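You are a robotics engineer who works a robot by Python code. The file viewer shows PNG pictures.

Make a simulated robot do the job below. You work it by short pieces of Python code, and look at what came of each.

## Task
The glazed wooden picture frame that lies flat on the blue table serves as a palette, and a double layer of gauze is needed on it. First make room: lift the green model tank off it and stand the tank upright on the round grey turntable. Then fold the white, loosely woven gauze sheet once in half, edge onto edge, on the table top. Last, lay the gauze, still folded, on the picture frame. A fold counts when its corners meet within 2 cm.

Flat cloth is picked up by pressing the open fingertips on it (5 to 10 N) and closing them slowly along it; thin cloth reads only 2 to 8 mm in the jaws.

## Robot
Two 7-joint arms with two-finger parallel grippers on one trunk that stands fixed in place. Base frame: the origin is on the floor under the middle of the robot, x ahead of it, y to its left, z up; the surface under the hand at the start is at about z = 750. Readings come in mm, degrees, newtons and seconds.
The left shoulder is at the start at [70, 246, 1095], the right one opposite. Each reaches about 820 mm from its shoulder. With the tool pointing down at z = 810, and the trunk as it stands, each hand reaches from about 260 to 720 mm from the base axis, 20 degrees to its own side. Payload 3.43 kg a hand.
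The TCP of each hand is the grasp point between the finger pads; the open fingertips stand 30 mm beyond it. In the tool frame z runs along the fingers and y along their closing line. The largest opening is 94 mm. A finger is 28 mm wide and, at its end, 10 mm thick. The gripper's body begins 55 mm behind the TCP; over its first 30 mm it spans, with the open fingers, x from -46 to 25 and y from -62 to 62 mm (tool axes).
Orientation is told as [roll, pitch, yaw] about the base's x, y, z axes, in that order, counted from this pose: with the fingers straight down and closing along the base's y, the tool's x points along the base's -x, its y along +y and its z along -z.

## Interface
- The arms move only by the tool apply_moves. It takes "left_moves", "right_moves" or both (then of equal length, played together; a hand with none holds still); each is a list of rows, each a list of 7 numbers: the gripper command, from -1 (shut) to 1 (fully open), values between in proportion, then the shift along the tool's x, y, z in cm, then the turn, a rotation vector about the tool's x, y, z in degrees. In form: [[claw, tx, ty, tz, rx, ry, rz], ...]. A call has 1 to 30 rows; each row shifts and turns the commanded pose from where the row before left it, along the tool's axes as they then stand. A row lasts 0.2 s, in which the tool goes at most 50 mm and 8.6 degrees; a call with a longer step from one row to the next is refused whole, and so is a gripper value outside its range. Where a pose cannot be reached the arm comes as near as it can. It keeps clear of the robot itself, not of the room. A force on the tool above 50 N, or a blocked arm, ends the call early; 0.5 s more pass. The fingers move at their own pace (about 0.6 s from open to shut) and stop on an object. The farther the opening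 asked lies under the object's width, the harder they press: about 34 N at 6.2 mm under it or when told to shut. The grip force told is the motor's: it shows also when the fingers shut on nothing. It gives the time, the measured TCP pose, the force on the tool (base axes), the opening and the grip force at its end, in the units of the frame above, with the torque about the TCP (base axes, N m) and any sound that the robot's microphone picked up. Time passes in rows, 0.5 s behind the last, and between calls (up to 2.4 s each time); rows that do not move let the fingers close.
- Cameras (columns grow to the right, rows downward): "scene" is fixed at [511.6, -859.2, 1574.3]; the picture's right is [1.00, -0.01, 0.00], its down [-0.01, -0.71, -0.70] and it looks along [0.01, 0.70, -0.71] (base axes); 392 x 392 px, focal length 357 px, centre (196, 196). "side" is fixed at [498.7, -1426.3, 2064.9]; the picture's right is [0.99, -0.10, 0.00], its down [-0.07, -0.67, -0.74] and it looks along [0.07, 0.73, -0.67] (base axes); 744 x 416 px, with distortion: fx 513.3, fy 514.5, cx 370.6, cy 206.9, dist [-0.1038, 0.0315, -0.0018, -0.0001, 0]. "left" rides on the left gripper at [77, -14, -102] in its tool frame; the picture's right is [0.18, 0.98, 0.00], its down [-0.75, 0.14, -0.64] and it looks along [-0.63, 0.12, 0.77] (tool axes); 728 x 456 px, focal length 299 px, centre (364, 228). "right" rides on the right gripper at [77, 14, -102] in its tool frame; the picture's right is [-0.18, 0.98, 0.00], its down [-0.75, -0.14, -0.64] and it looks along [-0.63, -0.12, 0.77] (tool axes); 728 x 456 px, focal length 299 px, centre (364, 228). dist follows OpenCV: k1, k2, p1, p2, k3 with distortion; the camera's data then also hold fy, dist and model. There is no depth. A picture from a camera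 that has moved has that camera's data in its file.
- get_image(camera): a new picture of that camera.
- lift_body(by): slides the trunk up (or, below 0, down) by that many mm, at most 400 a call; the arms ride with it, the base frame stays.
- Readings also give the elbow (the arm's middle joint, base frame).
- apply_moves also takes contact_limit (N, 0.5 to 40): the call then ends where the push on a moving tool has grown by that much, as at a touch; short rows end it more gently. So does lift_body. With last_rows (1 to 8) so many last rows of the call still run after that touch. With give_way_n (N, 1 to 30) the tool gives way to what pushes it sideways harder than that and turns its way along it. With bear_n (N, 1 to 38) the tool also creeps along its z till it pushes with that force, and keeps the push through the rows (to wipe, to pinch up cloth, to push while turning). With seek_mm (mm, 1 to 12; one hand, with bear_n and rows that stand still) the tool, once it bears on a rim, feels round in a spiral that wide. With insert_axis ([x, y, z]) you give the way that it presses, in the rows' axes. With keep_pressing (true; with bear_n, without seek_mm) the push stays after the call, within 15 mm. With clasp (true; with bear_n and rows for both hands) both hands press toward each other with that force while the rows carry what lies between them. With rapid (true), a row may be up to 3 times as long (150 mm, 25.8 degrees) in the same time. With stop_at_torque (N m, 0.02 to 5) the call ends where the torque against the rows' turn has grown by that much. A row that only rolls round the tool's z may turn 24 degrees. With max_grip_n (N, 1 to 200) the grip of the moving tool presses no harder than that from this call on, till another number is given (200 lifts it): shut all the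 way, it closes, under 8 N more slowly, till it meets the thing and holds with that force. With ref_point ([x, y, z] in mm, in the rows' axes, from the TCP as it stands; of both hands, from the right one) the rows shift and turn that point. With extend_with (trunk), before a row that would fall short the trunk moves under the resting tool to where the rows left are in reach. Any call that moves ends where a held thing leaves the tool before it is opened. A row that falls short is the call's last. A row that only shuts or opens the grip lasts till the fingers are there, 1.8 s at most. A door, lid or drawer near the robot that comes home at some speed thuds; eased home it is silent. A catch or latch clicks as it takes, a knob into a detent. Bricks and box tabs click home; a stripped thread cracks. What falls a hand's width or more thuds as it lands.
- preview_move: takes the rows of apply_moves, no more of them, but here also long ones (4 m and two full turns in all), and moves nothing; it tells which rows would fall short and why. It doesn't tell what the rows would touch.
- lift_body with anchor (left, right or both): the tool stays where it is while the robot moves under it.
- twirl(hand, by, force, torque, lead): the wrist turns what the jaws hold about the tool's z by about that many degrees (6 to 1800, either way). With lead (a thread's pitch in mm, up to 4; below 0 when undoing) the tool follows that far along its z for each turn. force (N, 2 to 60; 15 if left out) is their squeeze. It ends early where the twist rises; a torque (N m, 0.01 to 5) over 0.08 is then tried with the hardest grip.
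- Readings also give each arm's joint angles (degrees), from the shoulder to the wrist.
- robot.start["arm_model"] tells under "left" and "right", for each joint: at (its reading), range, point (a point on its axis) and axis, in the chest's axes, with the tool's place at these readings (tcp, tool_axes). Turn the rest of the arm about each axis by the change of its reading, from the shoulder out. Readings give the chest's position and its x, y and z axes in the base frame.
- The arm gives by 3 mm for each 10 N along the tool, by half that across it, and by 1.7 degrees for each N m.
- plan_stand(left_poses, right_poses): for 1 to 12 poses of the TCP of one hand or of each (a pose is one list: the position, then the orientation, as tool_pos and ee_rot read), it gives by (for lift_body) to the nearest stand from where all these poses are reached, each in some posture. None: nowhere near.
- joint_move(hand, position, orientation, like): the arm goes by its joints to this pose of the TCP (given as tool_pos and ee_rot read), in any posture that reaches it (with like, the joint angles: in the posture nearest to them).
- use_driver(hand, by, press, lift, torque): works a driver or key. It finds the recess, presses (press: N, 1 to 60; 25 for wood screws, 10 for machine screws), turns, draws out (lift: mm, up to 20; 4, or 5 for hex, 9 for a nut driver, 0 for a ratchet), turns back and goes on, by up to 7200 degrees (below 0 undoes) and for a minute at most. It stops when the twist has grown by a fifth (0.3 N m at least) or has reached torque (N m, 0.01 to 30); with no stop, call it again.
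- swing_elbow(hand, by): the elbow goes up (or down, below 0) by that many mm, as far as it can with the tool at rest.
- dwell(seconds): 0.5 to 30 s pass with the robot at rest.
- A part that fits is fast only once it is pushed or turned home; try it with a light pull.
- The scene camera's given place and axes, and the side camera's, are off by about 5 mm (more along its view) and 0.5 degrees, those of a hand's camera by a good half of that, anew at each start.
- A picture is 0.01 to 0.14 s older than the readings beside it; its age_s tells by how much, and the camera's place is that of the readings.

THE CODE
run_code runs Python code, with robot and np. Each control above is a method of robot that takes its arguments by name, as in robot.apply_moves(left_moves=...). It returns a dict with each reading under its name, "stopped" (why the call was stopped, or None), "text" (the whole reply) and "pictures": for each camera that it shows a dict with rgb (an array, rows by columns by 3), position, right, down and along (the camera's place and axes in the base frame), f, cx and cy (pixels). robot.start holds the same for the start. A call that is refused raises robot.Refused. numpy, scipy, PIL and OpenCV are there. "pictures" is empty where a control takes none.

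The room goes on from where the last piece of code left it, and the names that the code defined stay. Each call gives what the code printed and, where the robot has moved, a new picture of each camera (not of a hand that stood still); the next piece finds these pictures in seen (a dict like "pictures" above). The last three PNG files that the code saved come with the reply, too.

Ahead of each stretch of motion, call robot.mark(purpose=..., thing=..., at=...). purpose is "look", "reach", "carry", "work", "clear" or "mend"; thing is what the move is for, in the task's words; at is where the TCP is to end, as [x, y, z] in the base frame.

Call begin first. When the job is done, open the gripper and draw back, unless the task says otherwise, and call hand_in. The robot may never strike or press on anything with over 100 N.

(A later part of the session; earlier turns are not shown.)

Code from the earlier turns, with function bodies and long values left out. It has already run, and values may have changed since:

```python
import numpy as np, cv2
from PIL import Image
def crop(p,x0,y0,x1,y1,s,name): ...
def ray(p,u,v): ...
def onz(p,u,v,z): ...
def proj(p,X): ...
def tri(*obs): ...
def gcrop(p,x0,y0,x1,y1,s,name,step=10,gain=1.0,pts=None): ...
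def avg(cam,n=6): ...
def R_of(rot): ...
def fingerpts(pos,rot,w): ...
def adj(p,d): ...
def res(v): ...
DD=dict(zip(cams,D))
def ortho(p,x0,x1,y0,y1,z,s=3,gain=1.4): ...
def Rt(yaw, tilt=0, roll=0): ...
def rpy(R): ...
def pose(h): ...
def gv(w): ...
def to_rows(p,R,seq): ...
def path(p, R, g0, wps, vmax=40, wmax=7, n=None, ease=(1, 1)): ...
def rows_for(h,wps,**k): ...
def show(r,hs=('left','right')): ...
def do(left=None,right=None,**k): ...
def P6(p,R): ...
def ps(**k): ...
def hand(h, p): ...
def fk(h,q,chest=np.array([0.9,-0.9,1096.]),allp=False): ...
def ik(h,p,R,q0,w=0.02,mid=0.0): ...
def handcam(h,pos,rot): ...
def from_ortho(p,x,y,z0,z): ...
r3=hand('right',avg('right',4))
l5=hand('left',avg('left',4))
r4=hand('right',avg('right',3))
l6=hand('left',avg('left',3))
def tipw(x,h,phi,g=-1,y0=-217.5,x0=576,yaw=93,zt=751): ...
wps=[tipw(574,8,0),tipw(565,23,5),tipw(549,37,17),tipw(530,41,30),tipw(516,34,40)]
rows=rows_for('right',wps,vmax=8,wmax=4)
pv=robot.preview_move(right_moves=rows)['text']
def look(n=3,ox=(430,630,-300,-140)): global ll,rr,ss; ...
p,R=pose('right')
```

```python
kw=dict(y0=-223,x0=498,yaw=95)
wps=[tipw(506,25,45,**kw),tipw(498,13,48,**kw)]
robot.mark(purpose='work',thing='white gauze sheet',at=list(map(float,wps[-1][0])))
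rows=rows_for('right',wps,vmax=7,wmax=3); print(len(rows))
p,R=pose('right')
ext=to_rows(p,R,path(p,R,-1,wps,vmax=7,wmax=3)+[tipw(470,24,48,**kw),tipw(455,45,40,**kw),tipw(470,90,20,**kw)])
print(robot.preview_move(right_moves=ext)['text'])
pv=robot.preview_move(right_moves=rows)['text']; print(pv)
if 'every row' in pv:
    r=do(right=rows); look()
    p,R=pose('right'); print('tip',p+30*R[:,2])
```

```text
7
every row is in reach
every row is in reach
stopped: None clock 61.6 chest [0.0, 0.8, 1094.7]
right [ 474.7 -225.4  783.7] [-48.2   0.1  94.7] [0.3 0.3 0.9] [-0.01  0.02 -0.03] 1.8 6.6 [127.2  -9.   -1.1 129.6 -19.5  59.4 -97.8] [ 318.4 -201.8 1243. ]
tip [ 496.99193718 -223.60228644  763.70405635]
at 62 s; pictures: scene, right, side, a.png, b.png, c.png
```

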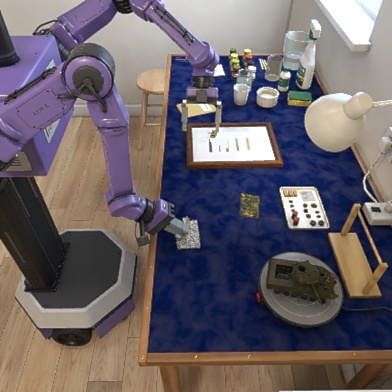

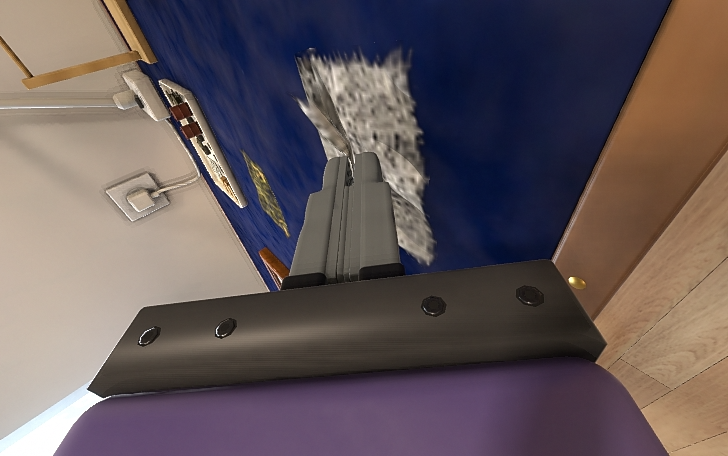

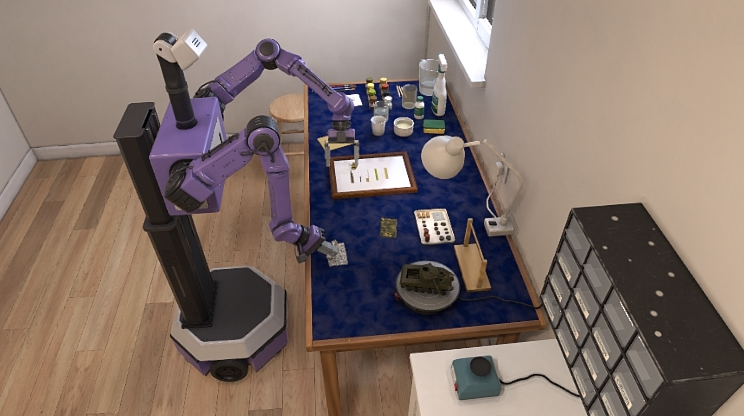

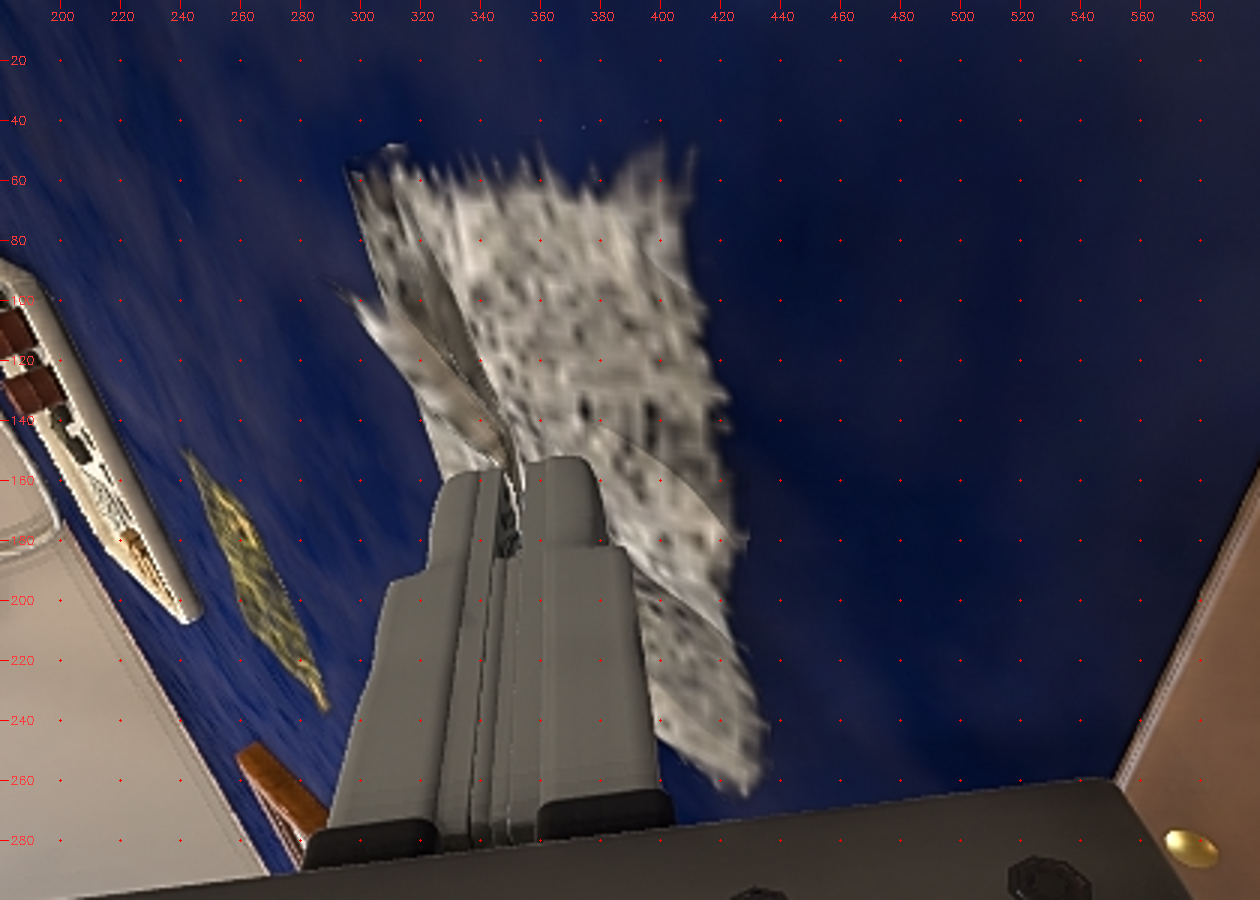

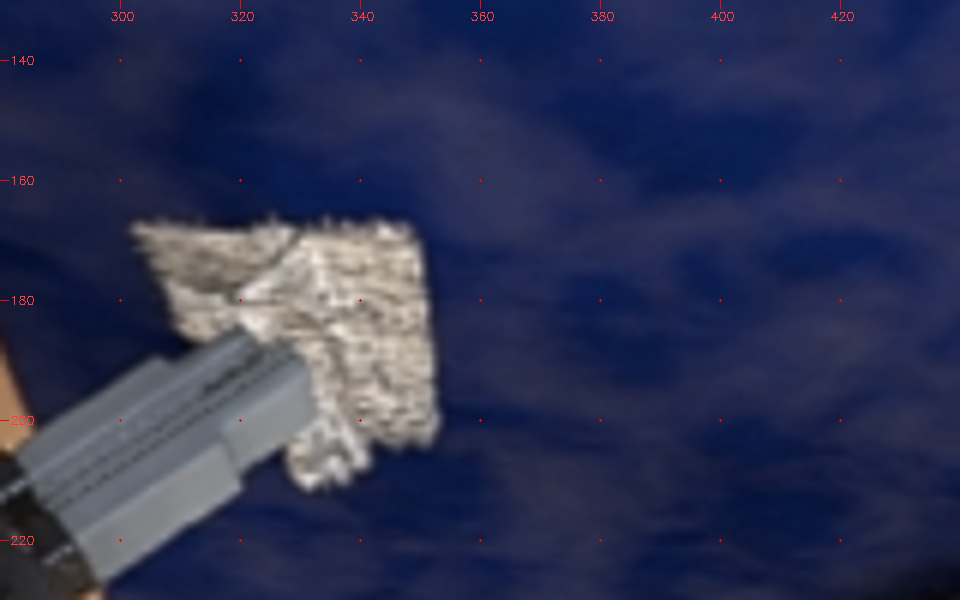

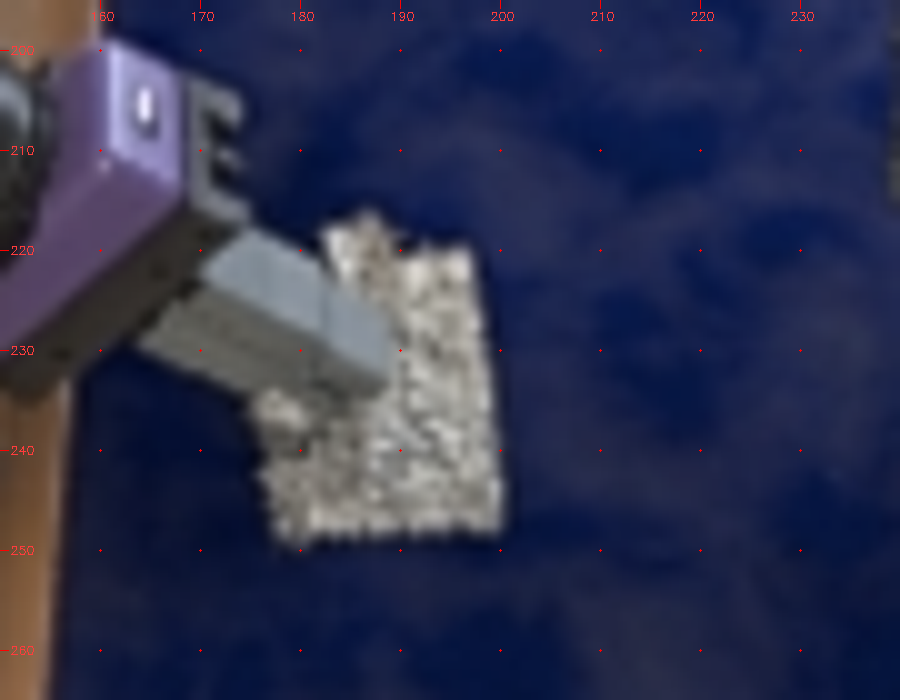

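```python
Image.fromarray(np.vstack([ortho(rr,430,600,-300,-140,753,4,gain=1.1),ortho(ll,430,600,-300,-140,753,4,gain=1.1)])).save('a.png')
print('corner -y',tri((rr,295,98),(ll,334,210)))
print('corner +y',tri((ll,319,180),(ss,182.5,218)))
```

```text
corner -y (array([ 505.7, -265.7,  778.5]), [0.8, 0.8])
corner +y (array([ 484.5, -176.1,  771.4]), [0.1, 0.1])
at 62 s; pictures: a.png
```

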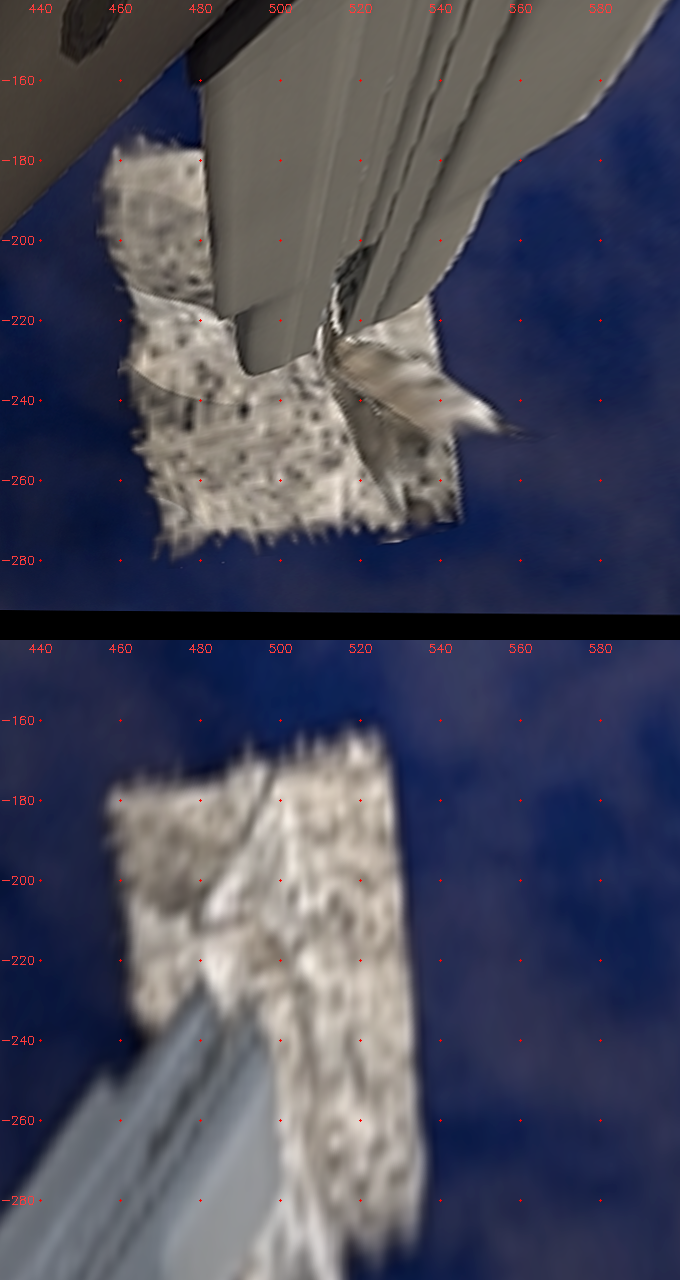

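```python
p,R=pose('right'); g=gv(18)
p1=p-3.5*R[:,1]; p2=p-7*R[:,1]
seq=[(p1,R,gv(10)),(p2,R,g)]
wps=[tipw(482,20,48,g,**kw),tipw(464,25,48,g,**kw),tipw(452,42,44,g,**kw)]
seq+=path(p2,R,g,wps,vmax=9,wmax=3)
robot.mark(purpose='clear',thing='white gauze sheet',at=list(map(float,wps[-1][0])))
rows=to_rows(p,R,seq); print(len(rows))
pv=robot.preview_move(right_moves=rows)['text']; print(pv)
if 'every row' in pv:
    r=do(right=rows); look()
```

```text
11
every row is in reach
stopped: None clock 64.3 chest [0.0, 0.6, 1094.7]
right [ 432.4 -227.2  814.1] [-43.8   0.1  95.1] [-0.2  0.2  0.5] [-0.02 -0.01 -0.02] 18.0 0.1 [137.4  -8.9  -0.3 140.3 -20.5  55.1 -95.5] [ 283.2 -202.4 1284.2]
at 64 s; pictures: scene, right, side, a.png, b.png, c.png
```

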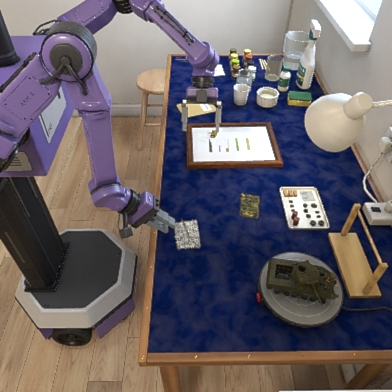

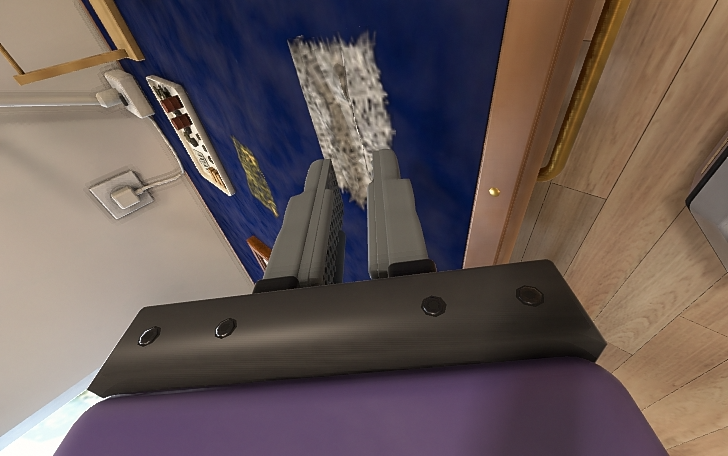

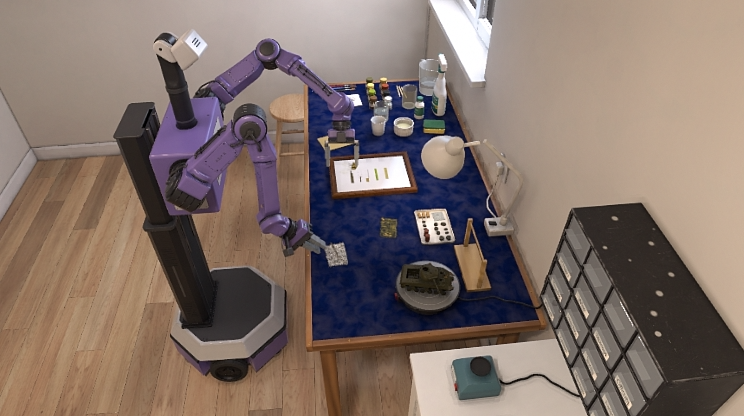

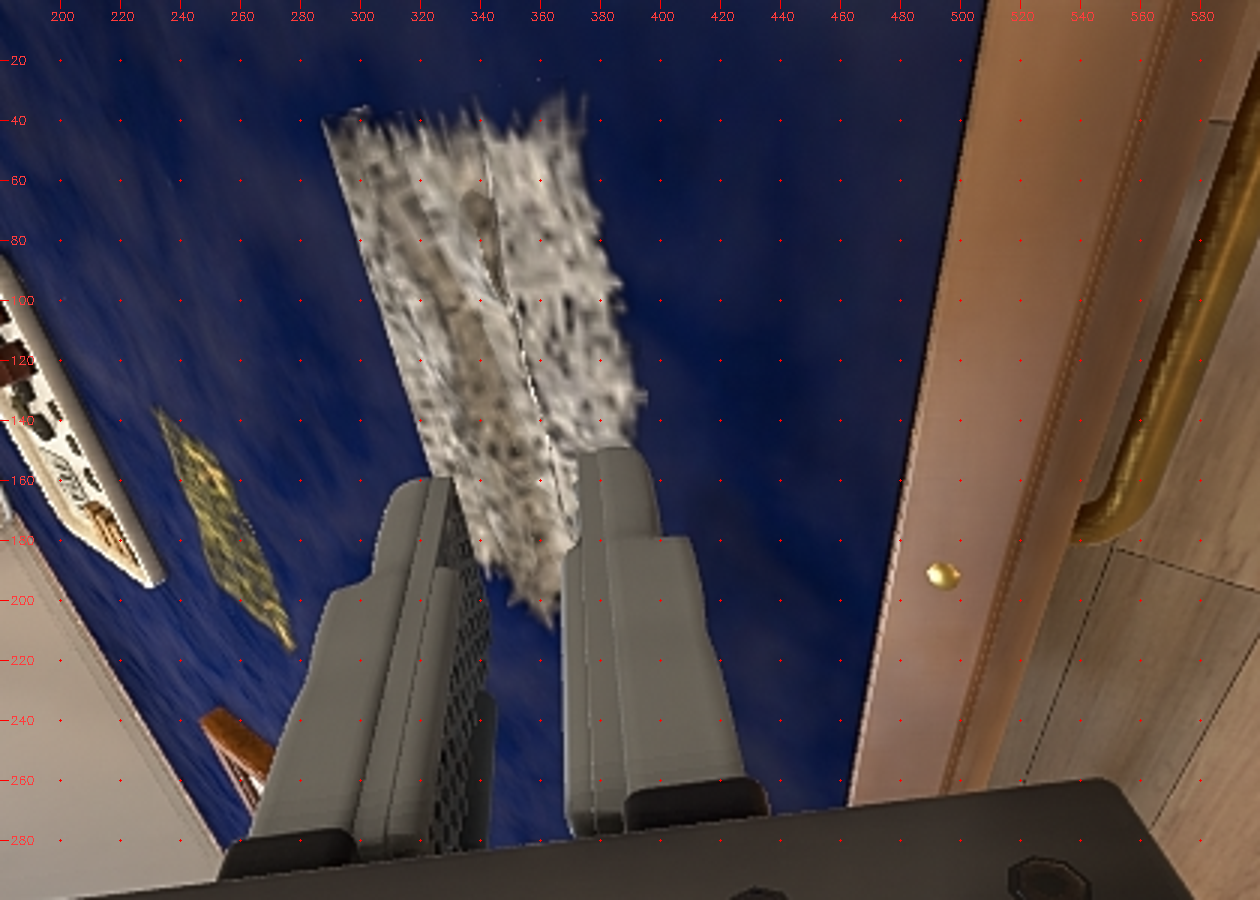

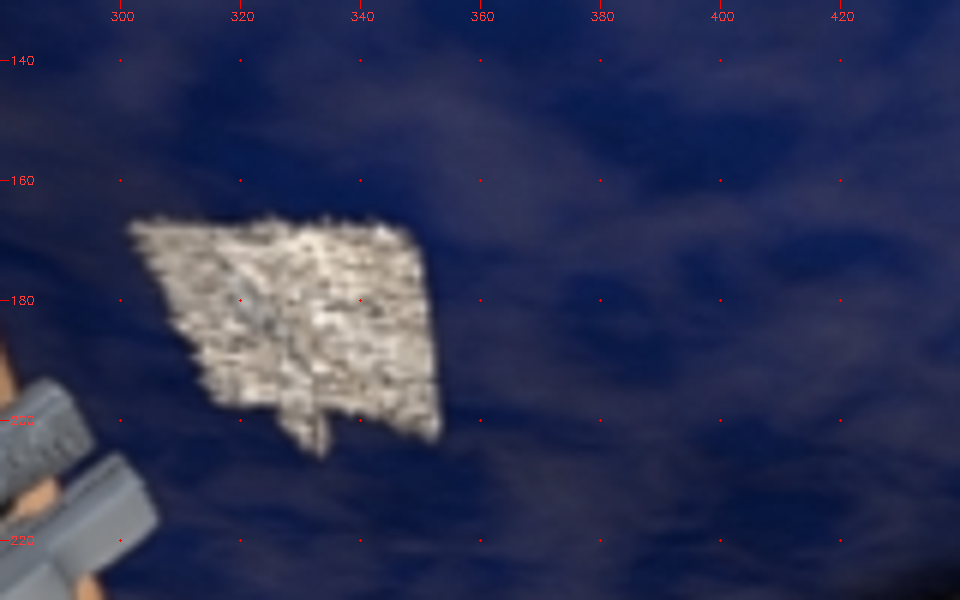

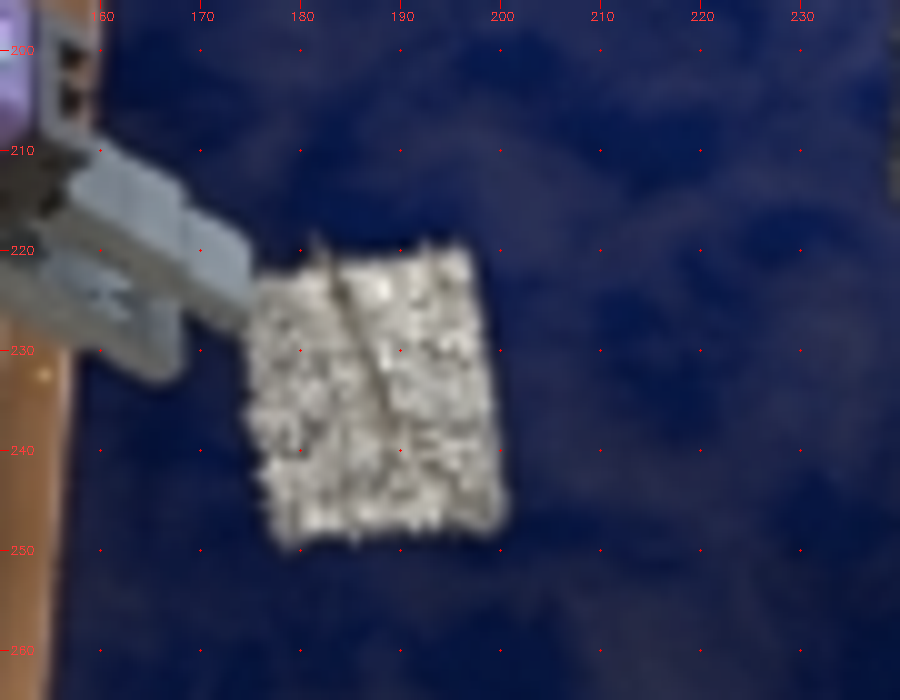

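```python
look(8)
gcrop(rr,275,20,415,220,6,'a.png',step=10)
gcrop(ll,295,155,365,215,14,'b.png',step=10)
sdd=adj(avg('side',8),DD['side'])
gcrop(ss,168,212,208,256,16,'c.png',step=5)
print('corner -y',tri((ll,333.5,206),(ss,190,241)),tri((ll,333.5,206),(rr,313,66)))
print('corner +y',tri((ll,314,172),(ss,181.5,218.5)))
```

```text
corner -y (array([ 505.2, -261.6,  772.1]), [1.5, 1.5]) (array([ 501.8, -267. ,  767.9]), [2.3, 2.3])
corner +y (array([ 478.9, -170. ,  762.7]), [2.2, 2.2])
at 64 s; pictures: a.png, b.png, c.png
```

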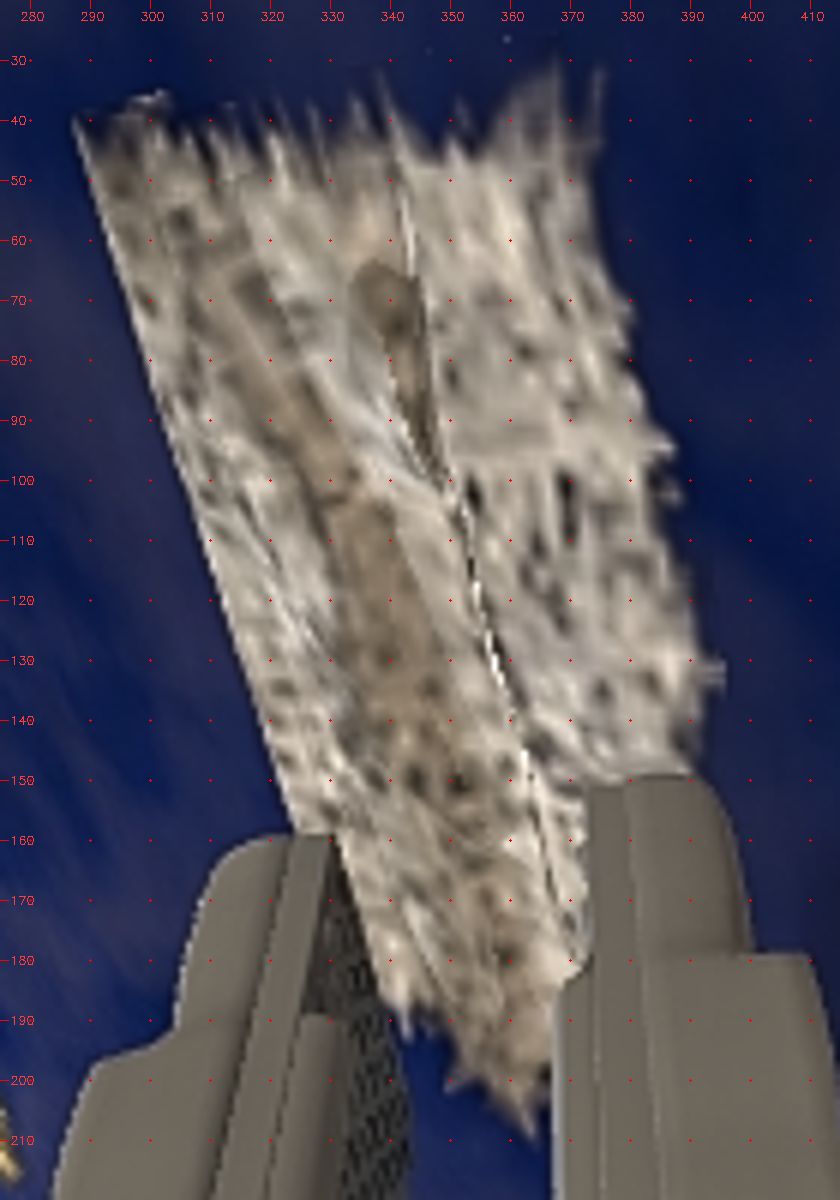

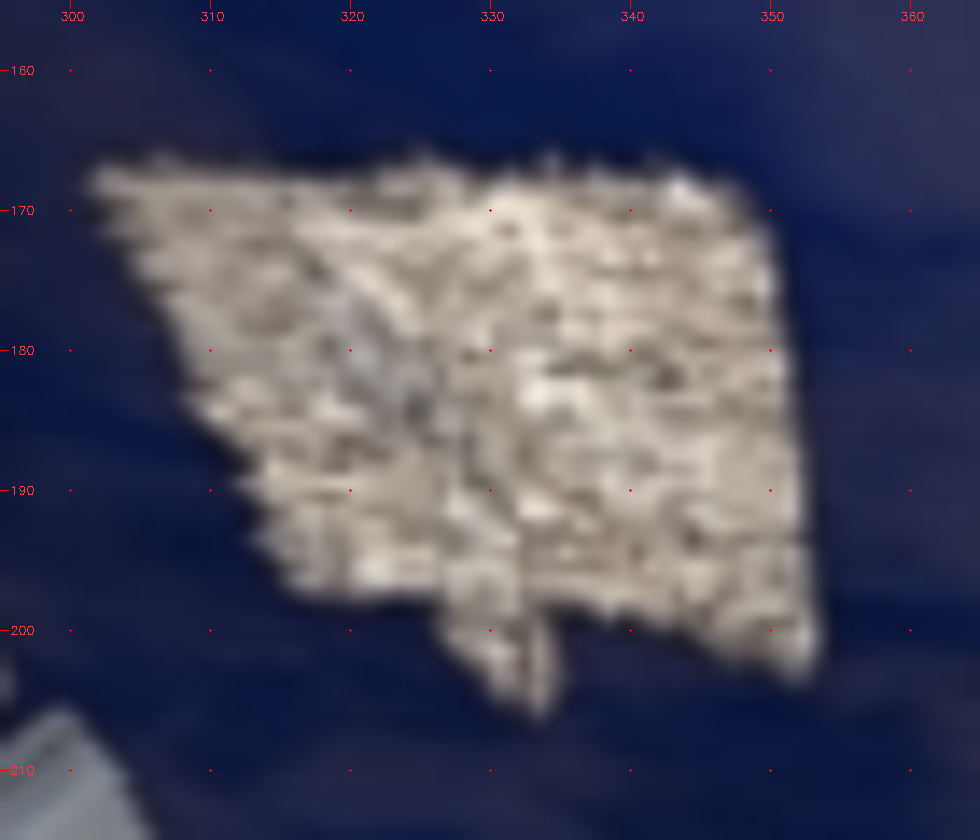

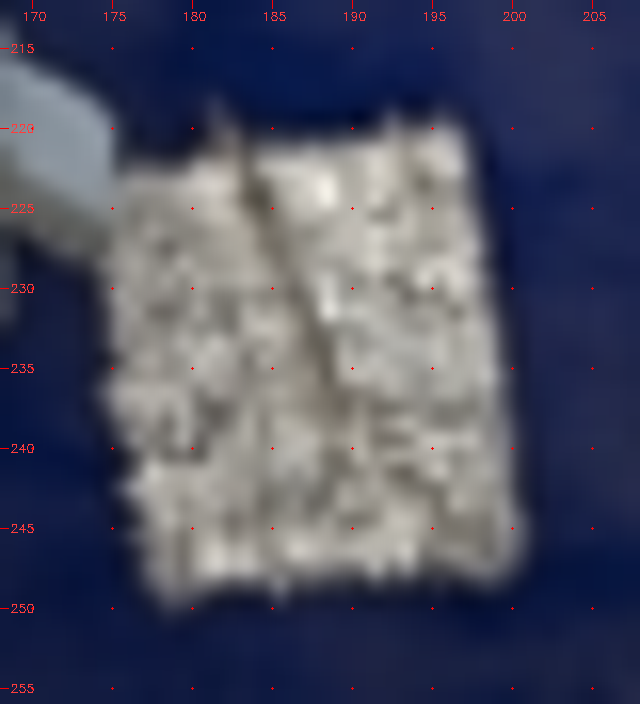

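```python
g=gv(3); k2=dict(y0=-238,x0=516,yaw=97)
wps=[tipw(470,50,32,gv(12),**kw),tipw(508,42,6,g,**k2),tipw(516,24,0,g,**k2),tipw(516,11,0,g,**k2)]
robot.mark(purpose='mend',thing='white gauze sheet',at=list(map(float,wps[-1][0])))
rows=rows_for('right',wps,vmax=14,wmax=5.5); print(len(rows))
pv=robot.preview_move(right_moves=rows)['text']; print(pv)
if 'every row' in pv:
    r=do(right=rows); look()
```

```text
12
every row is in reach
stopped: None clock 67.1 chest [0.6, 0.3, 1094.8]
right [ 514.9 -239.6  793. ] [ 0.  -0.2 97. ] [0.  0.4 0.1] [ 0.   -0.03  0.01] 4.4 0.1 [128.1   5.9   5.4  96.9  -5.  -37.3 -76.4] [ 312.8 -275.7 1250.1]
at 67 s; pictures: scene, right, side, a.png, b.png, c.png
```

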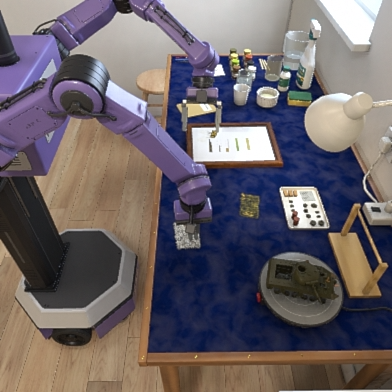

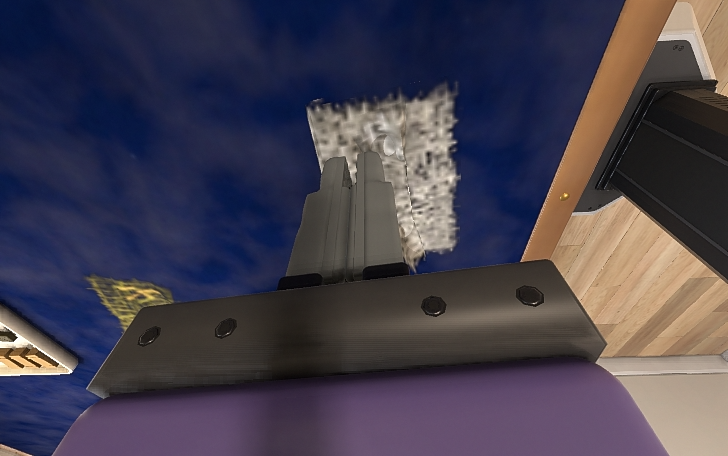

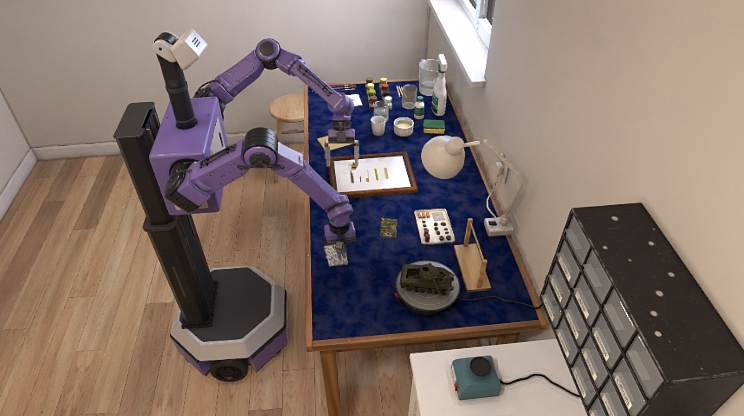

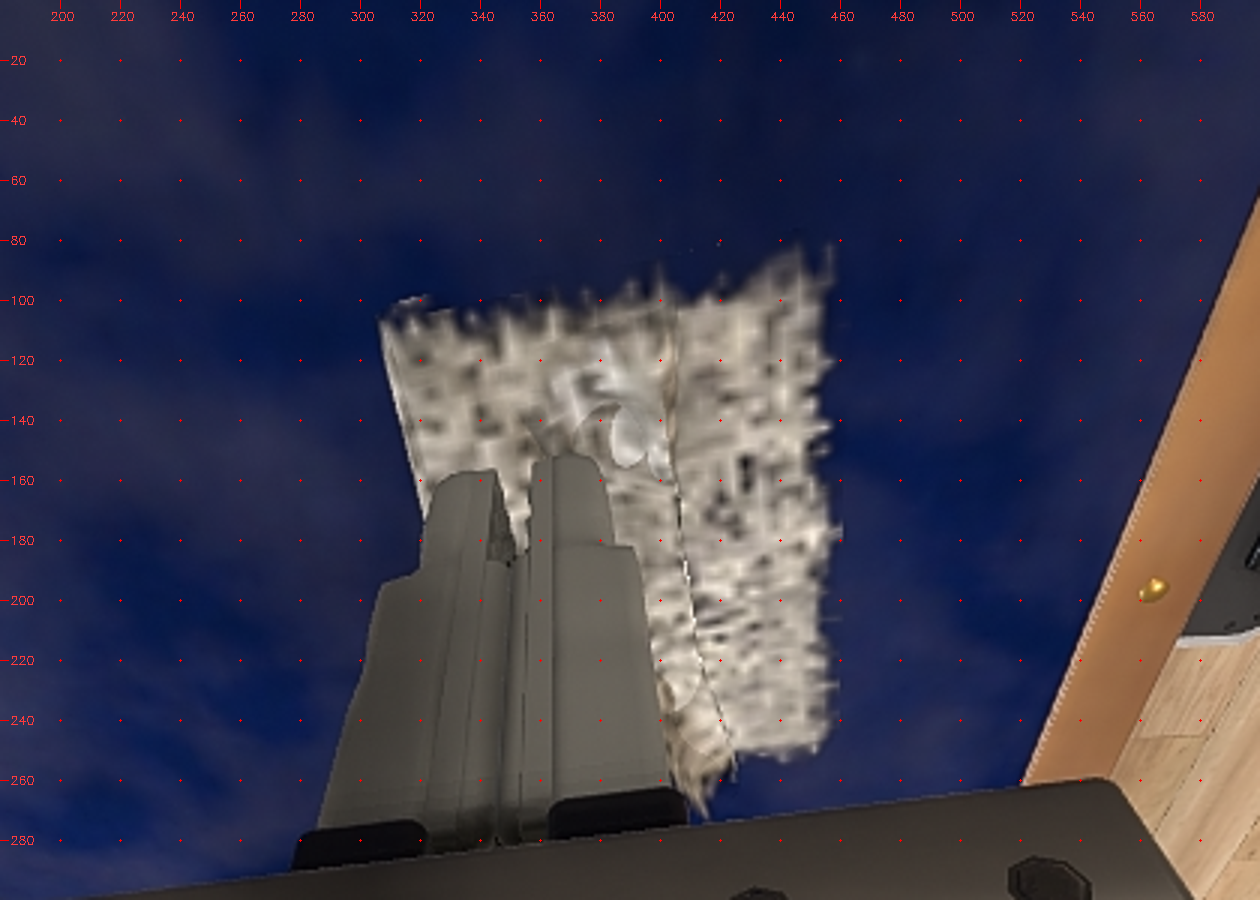

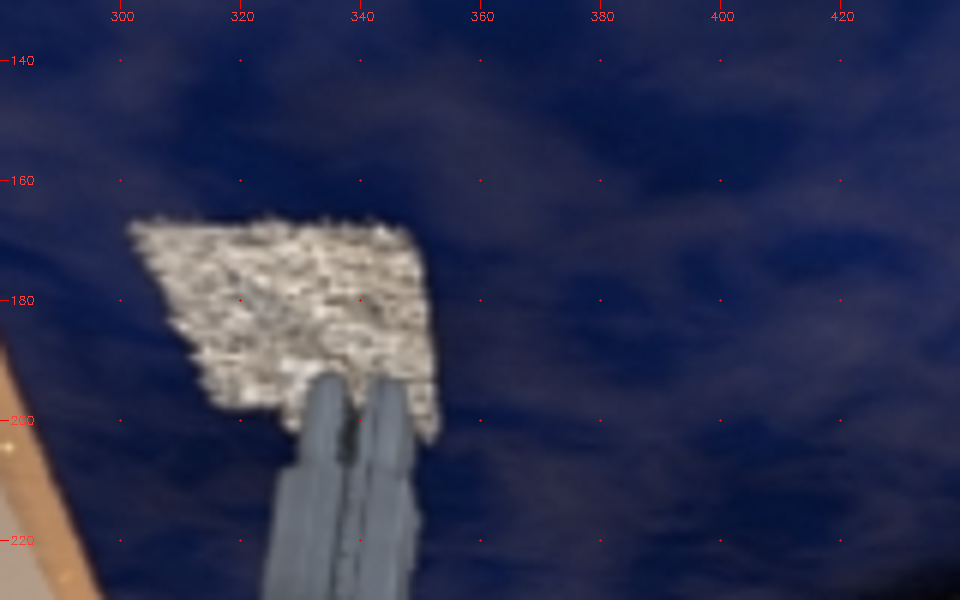

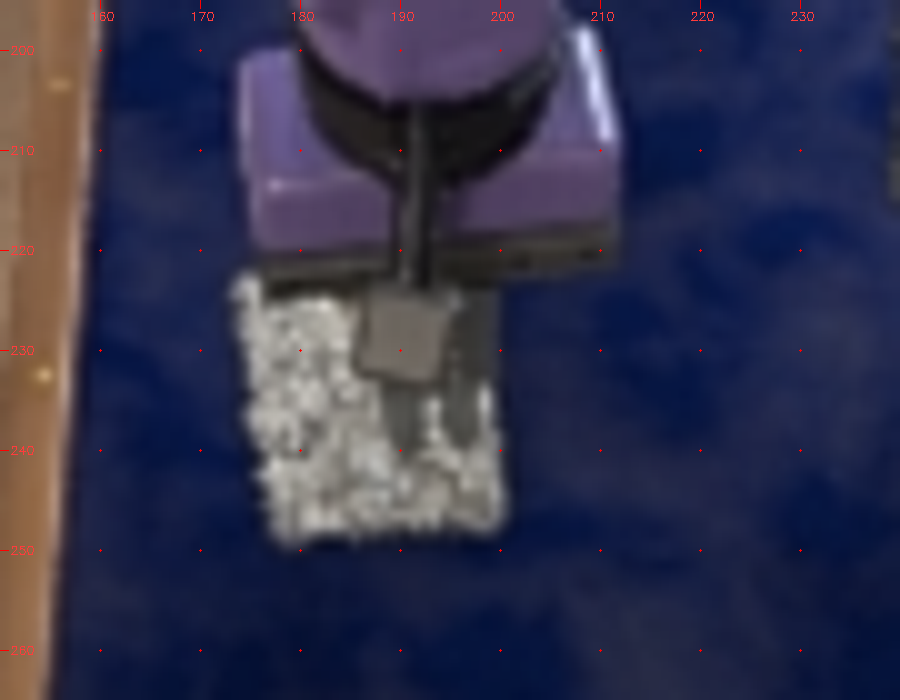

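```python
look(8)
gcrop(rr,300,80,470,280,6,'a.png',step=10)
Image.fromarray(ortho(rr,440,560,-290,-160,754,8,gain=1.0)).save('b.png')
gcrop(ll,295,155,365,215,14,'c.png',step=10)
print(tri((rr,357,139),(ll,333.5,206)))
```

```text
(array([ 507.6, -264.6,  770.9]), [4.0, 4.0])
at 67 s; pictures: a.png, b.png, c.png
```

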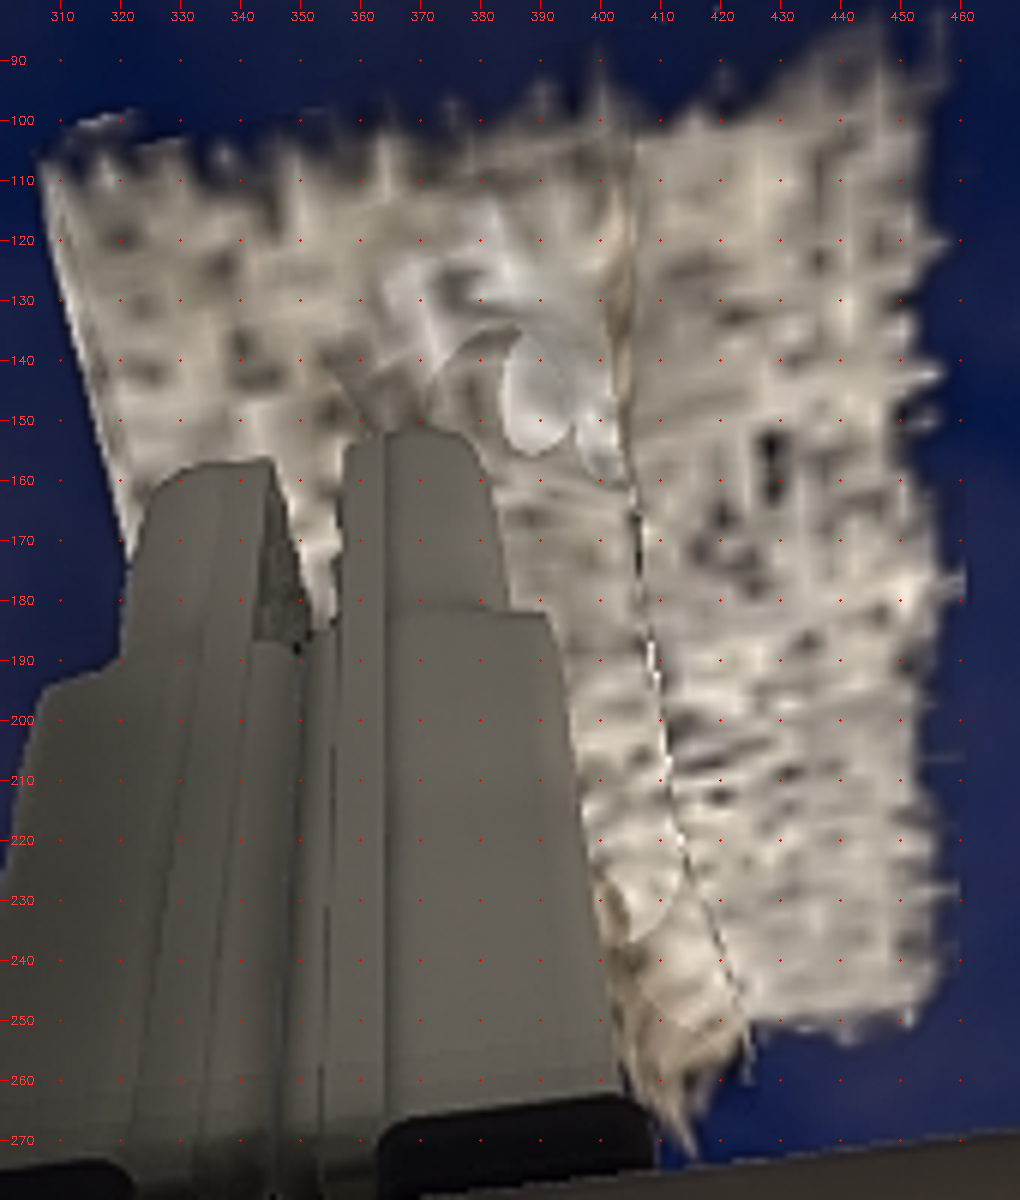

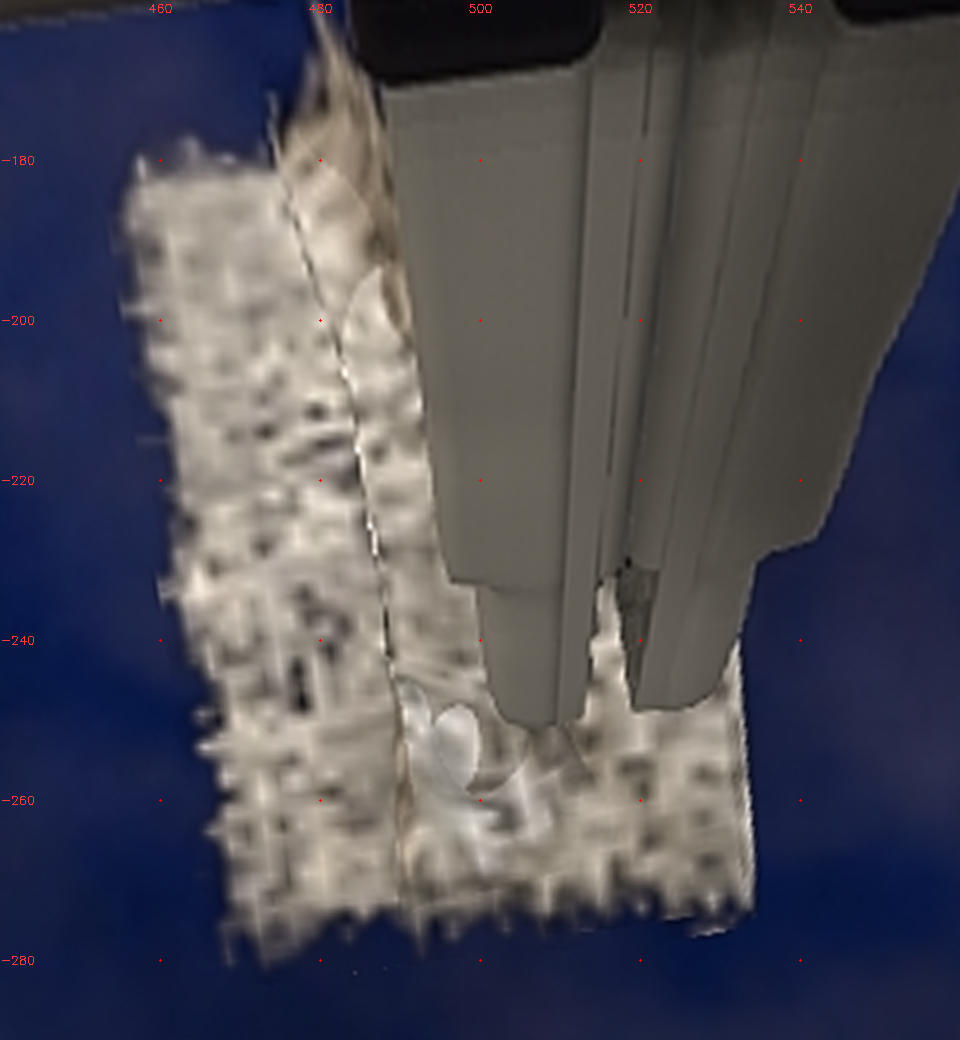

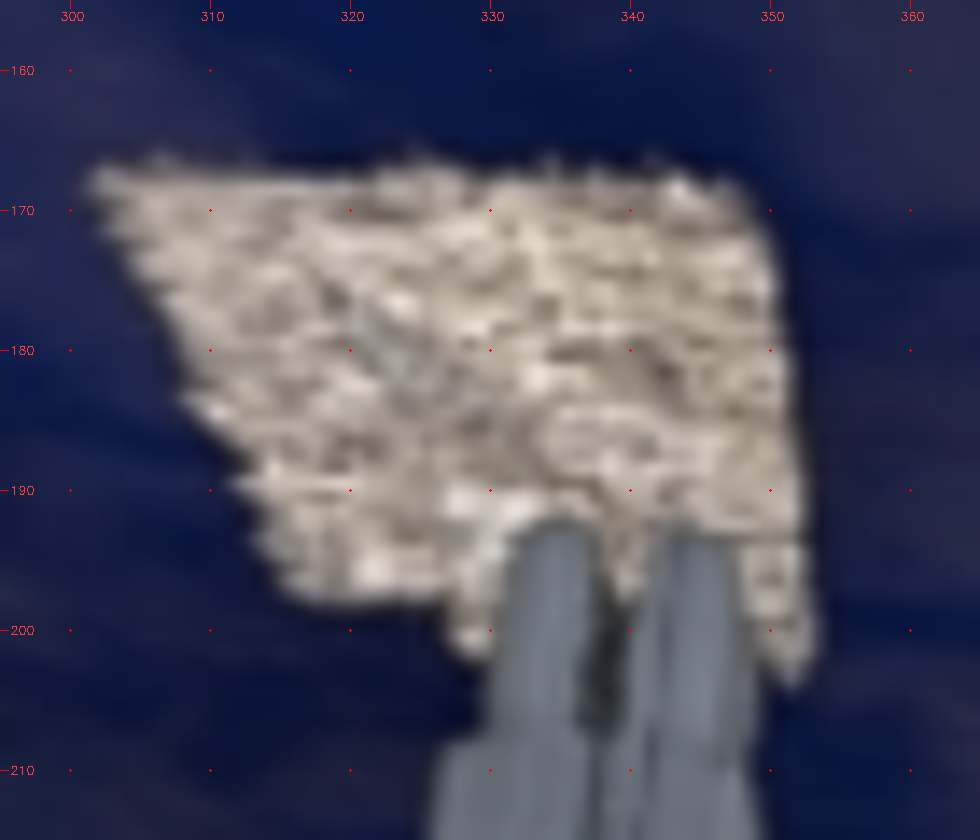

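```python
k2=dict(y0=-238,x0=516,yaw=97)
wps=[tipw(516.5,22,0,-1,**k2),tipw(522.5,20,0,-1,**k2),tipw(523,8,0,-1,**k2)]
robot.mark(purpose='mend',thing='white gauze sheet',at=list(map(float,wps[-1][0])))
rows=rows_for('right',wps,vmax=7); print(len(rows))
r=do(right=rows); look(6)
gcrop(rr,280,80,470,280,6,'a.png',step=10)
gcrop(ll,295,155,365,215,14,'b.png',step=10)
```

```text
7
stopped: None clock 68.8 chest [0.5, 0.4, 1094.8]
right [ 523.4 -238.4  788.7] [ 0.  -0.2 97. ] [ 0.2  0.2 -0.8] [0.03 0.01 0.01] 0.0 26.6 [126.4   5.6   5.9  94.4  -4.7 -38.3 -76. ] [ 319.9 -269.7 1243.3]
at 69 s; pictures: scene, right, side, c.png, a.png, b.png
```

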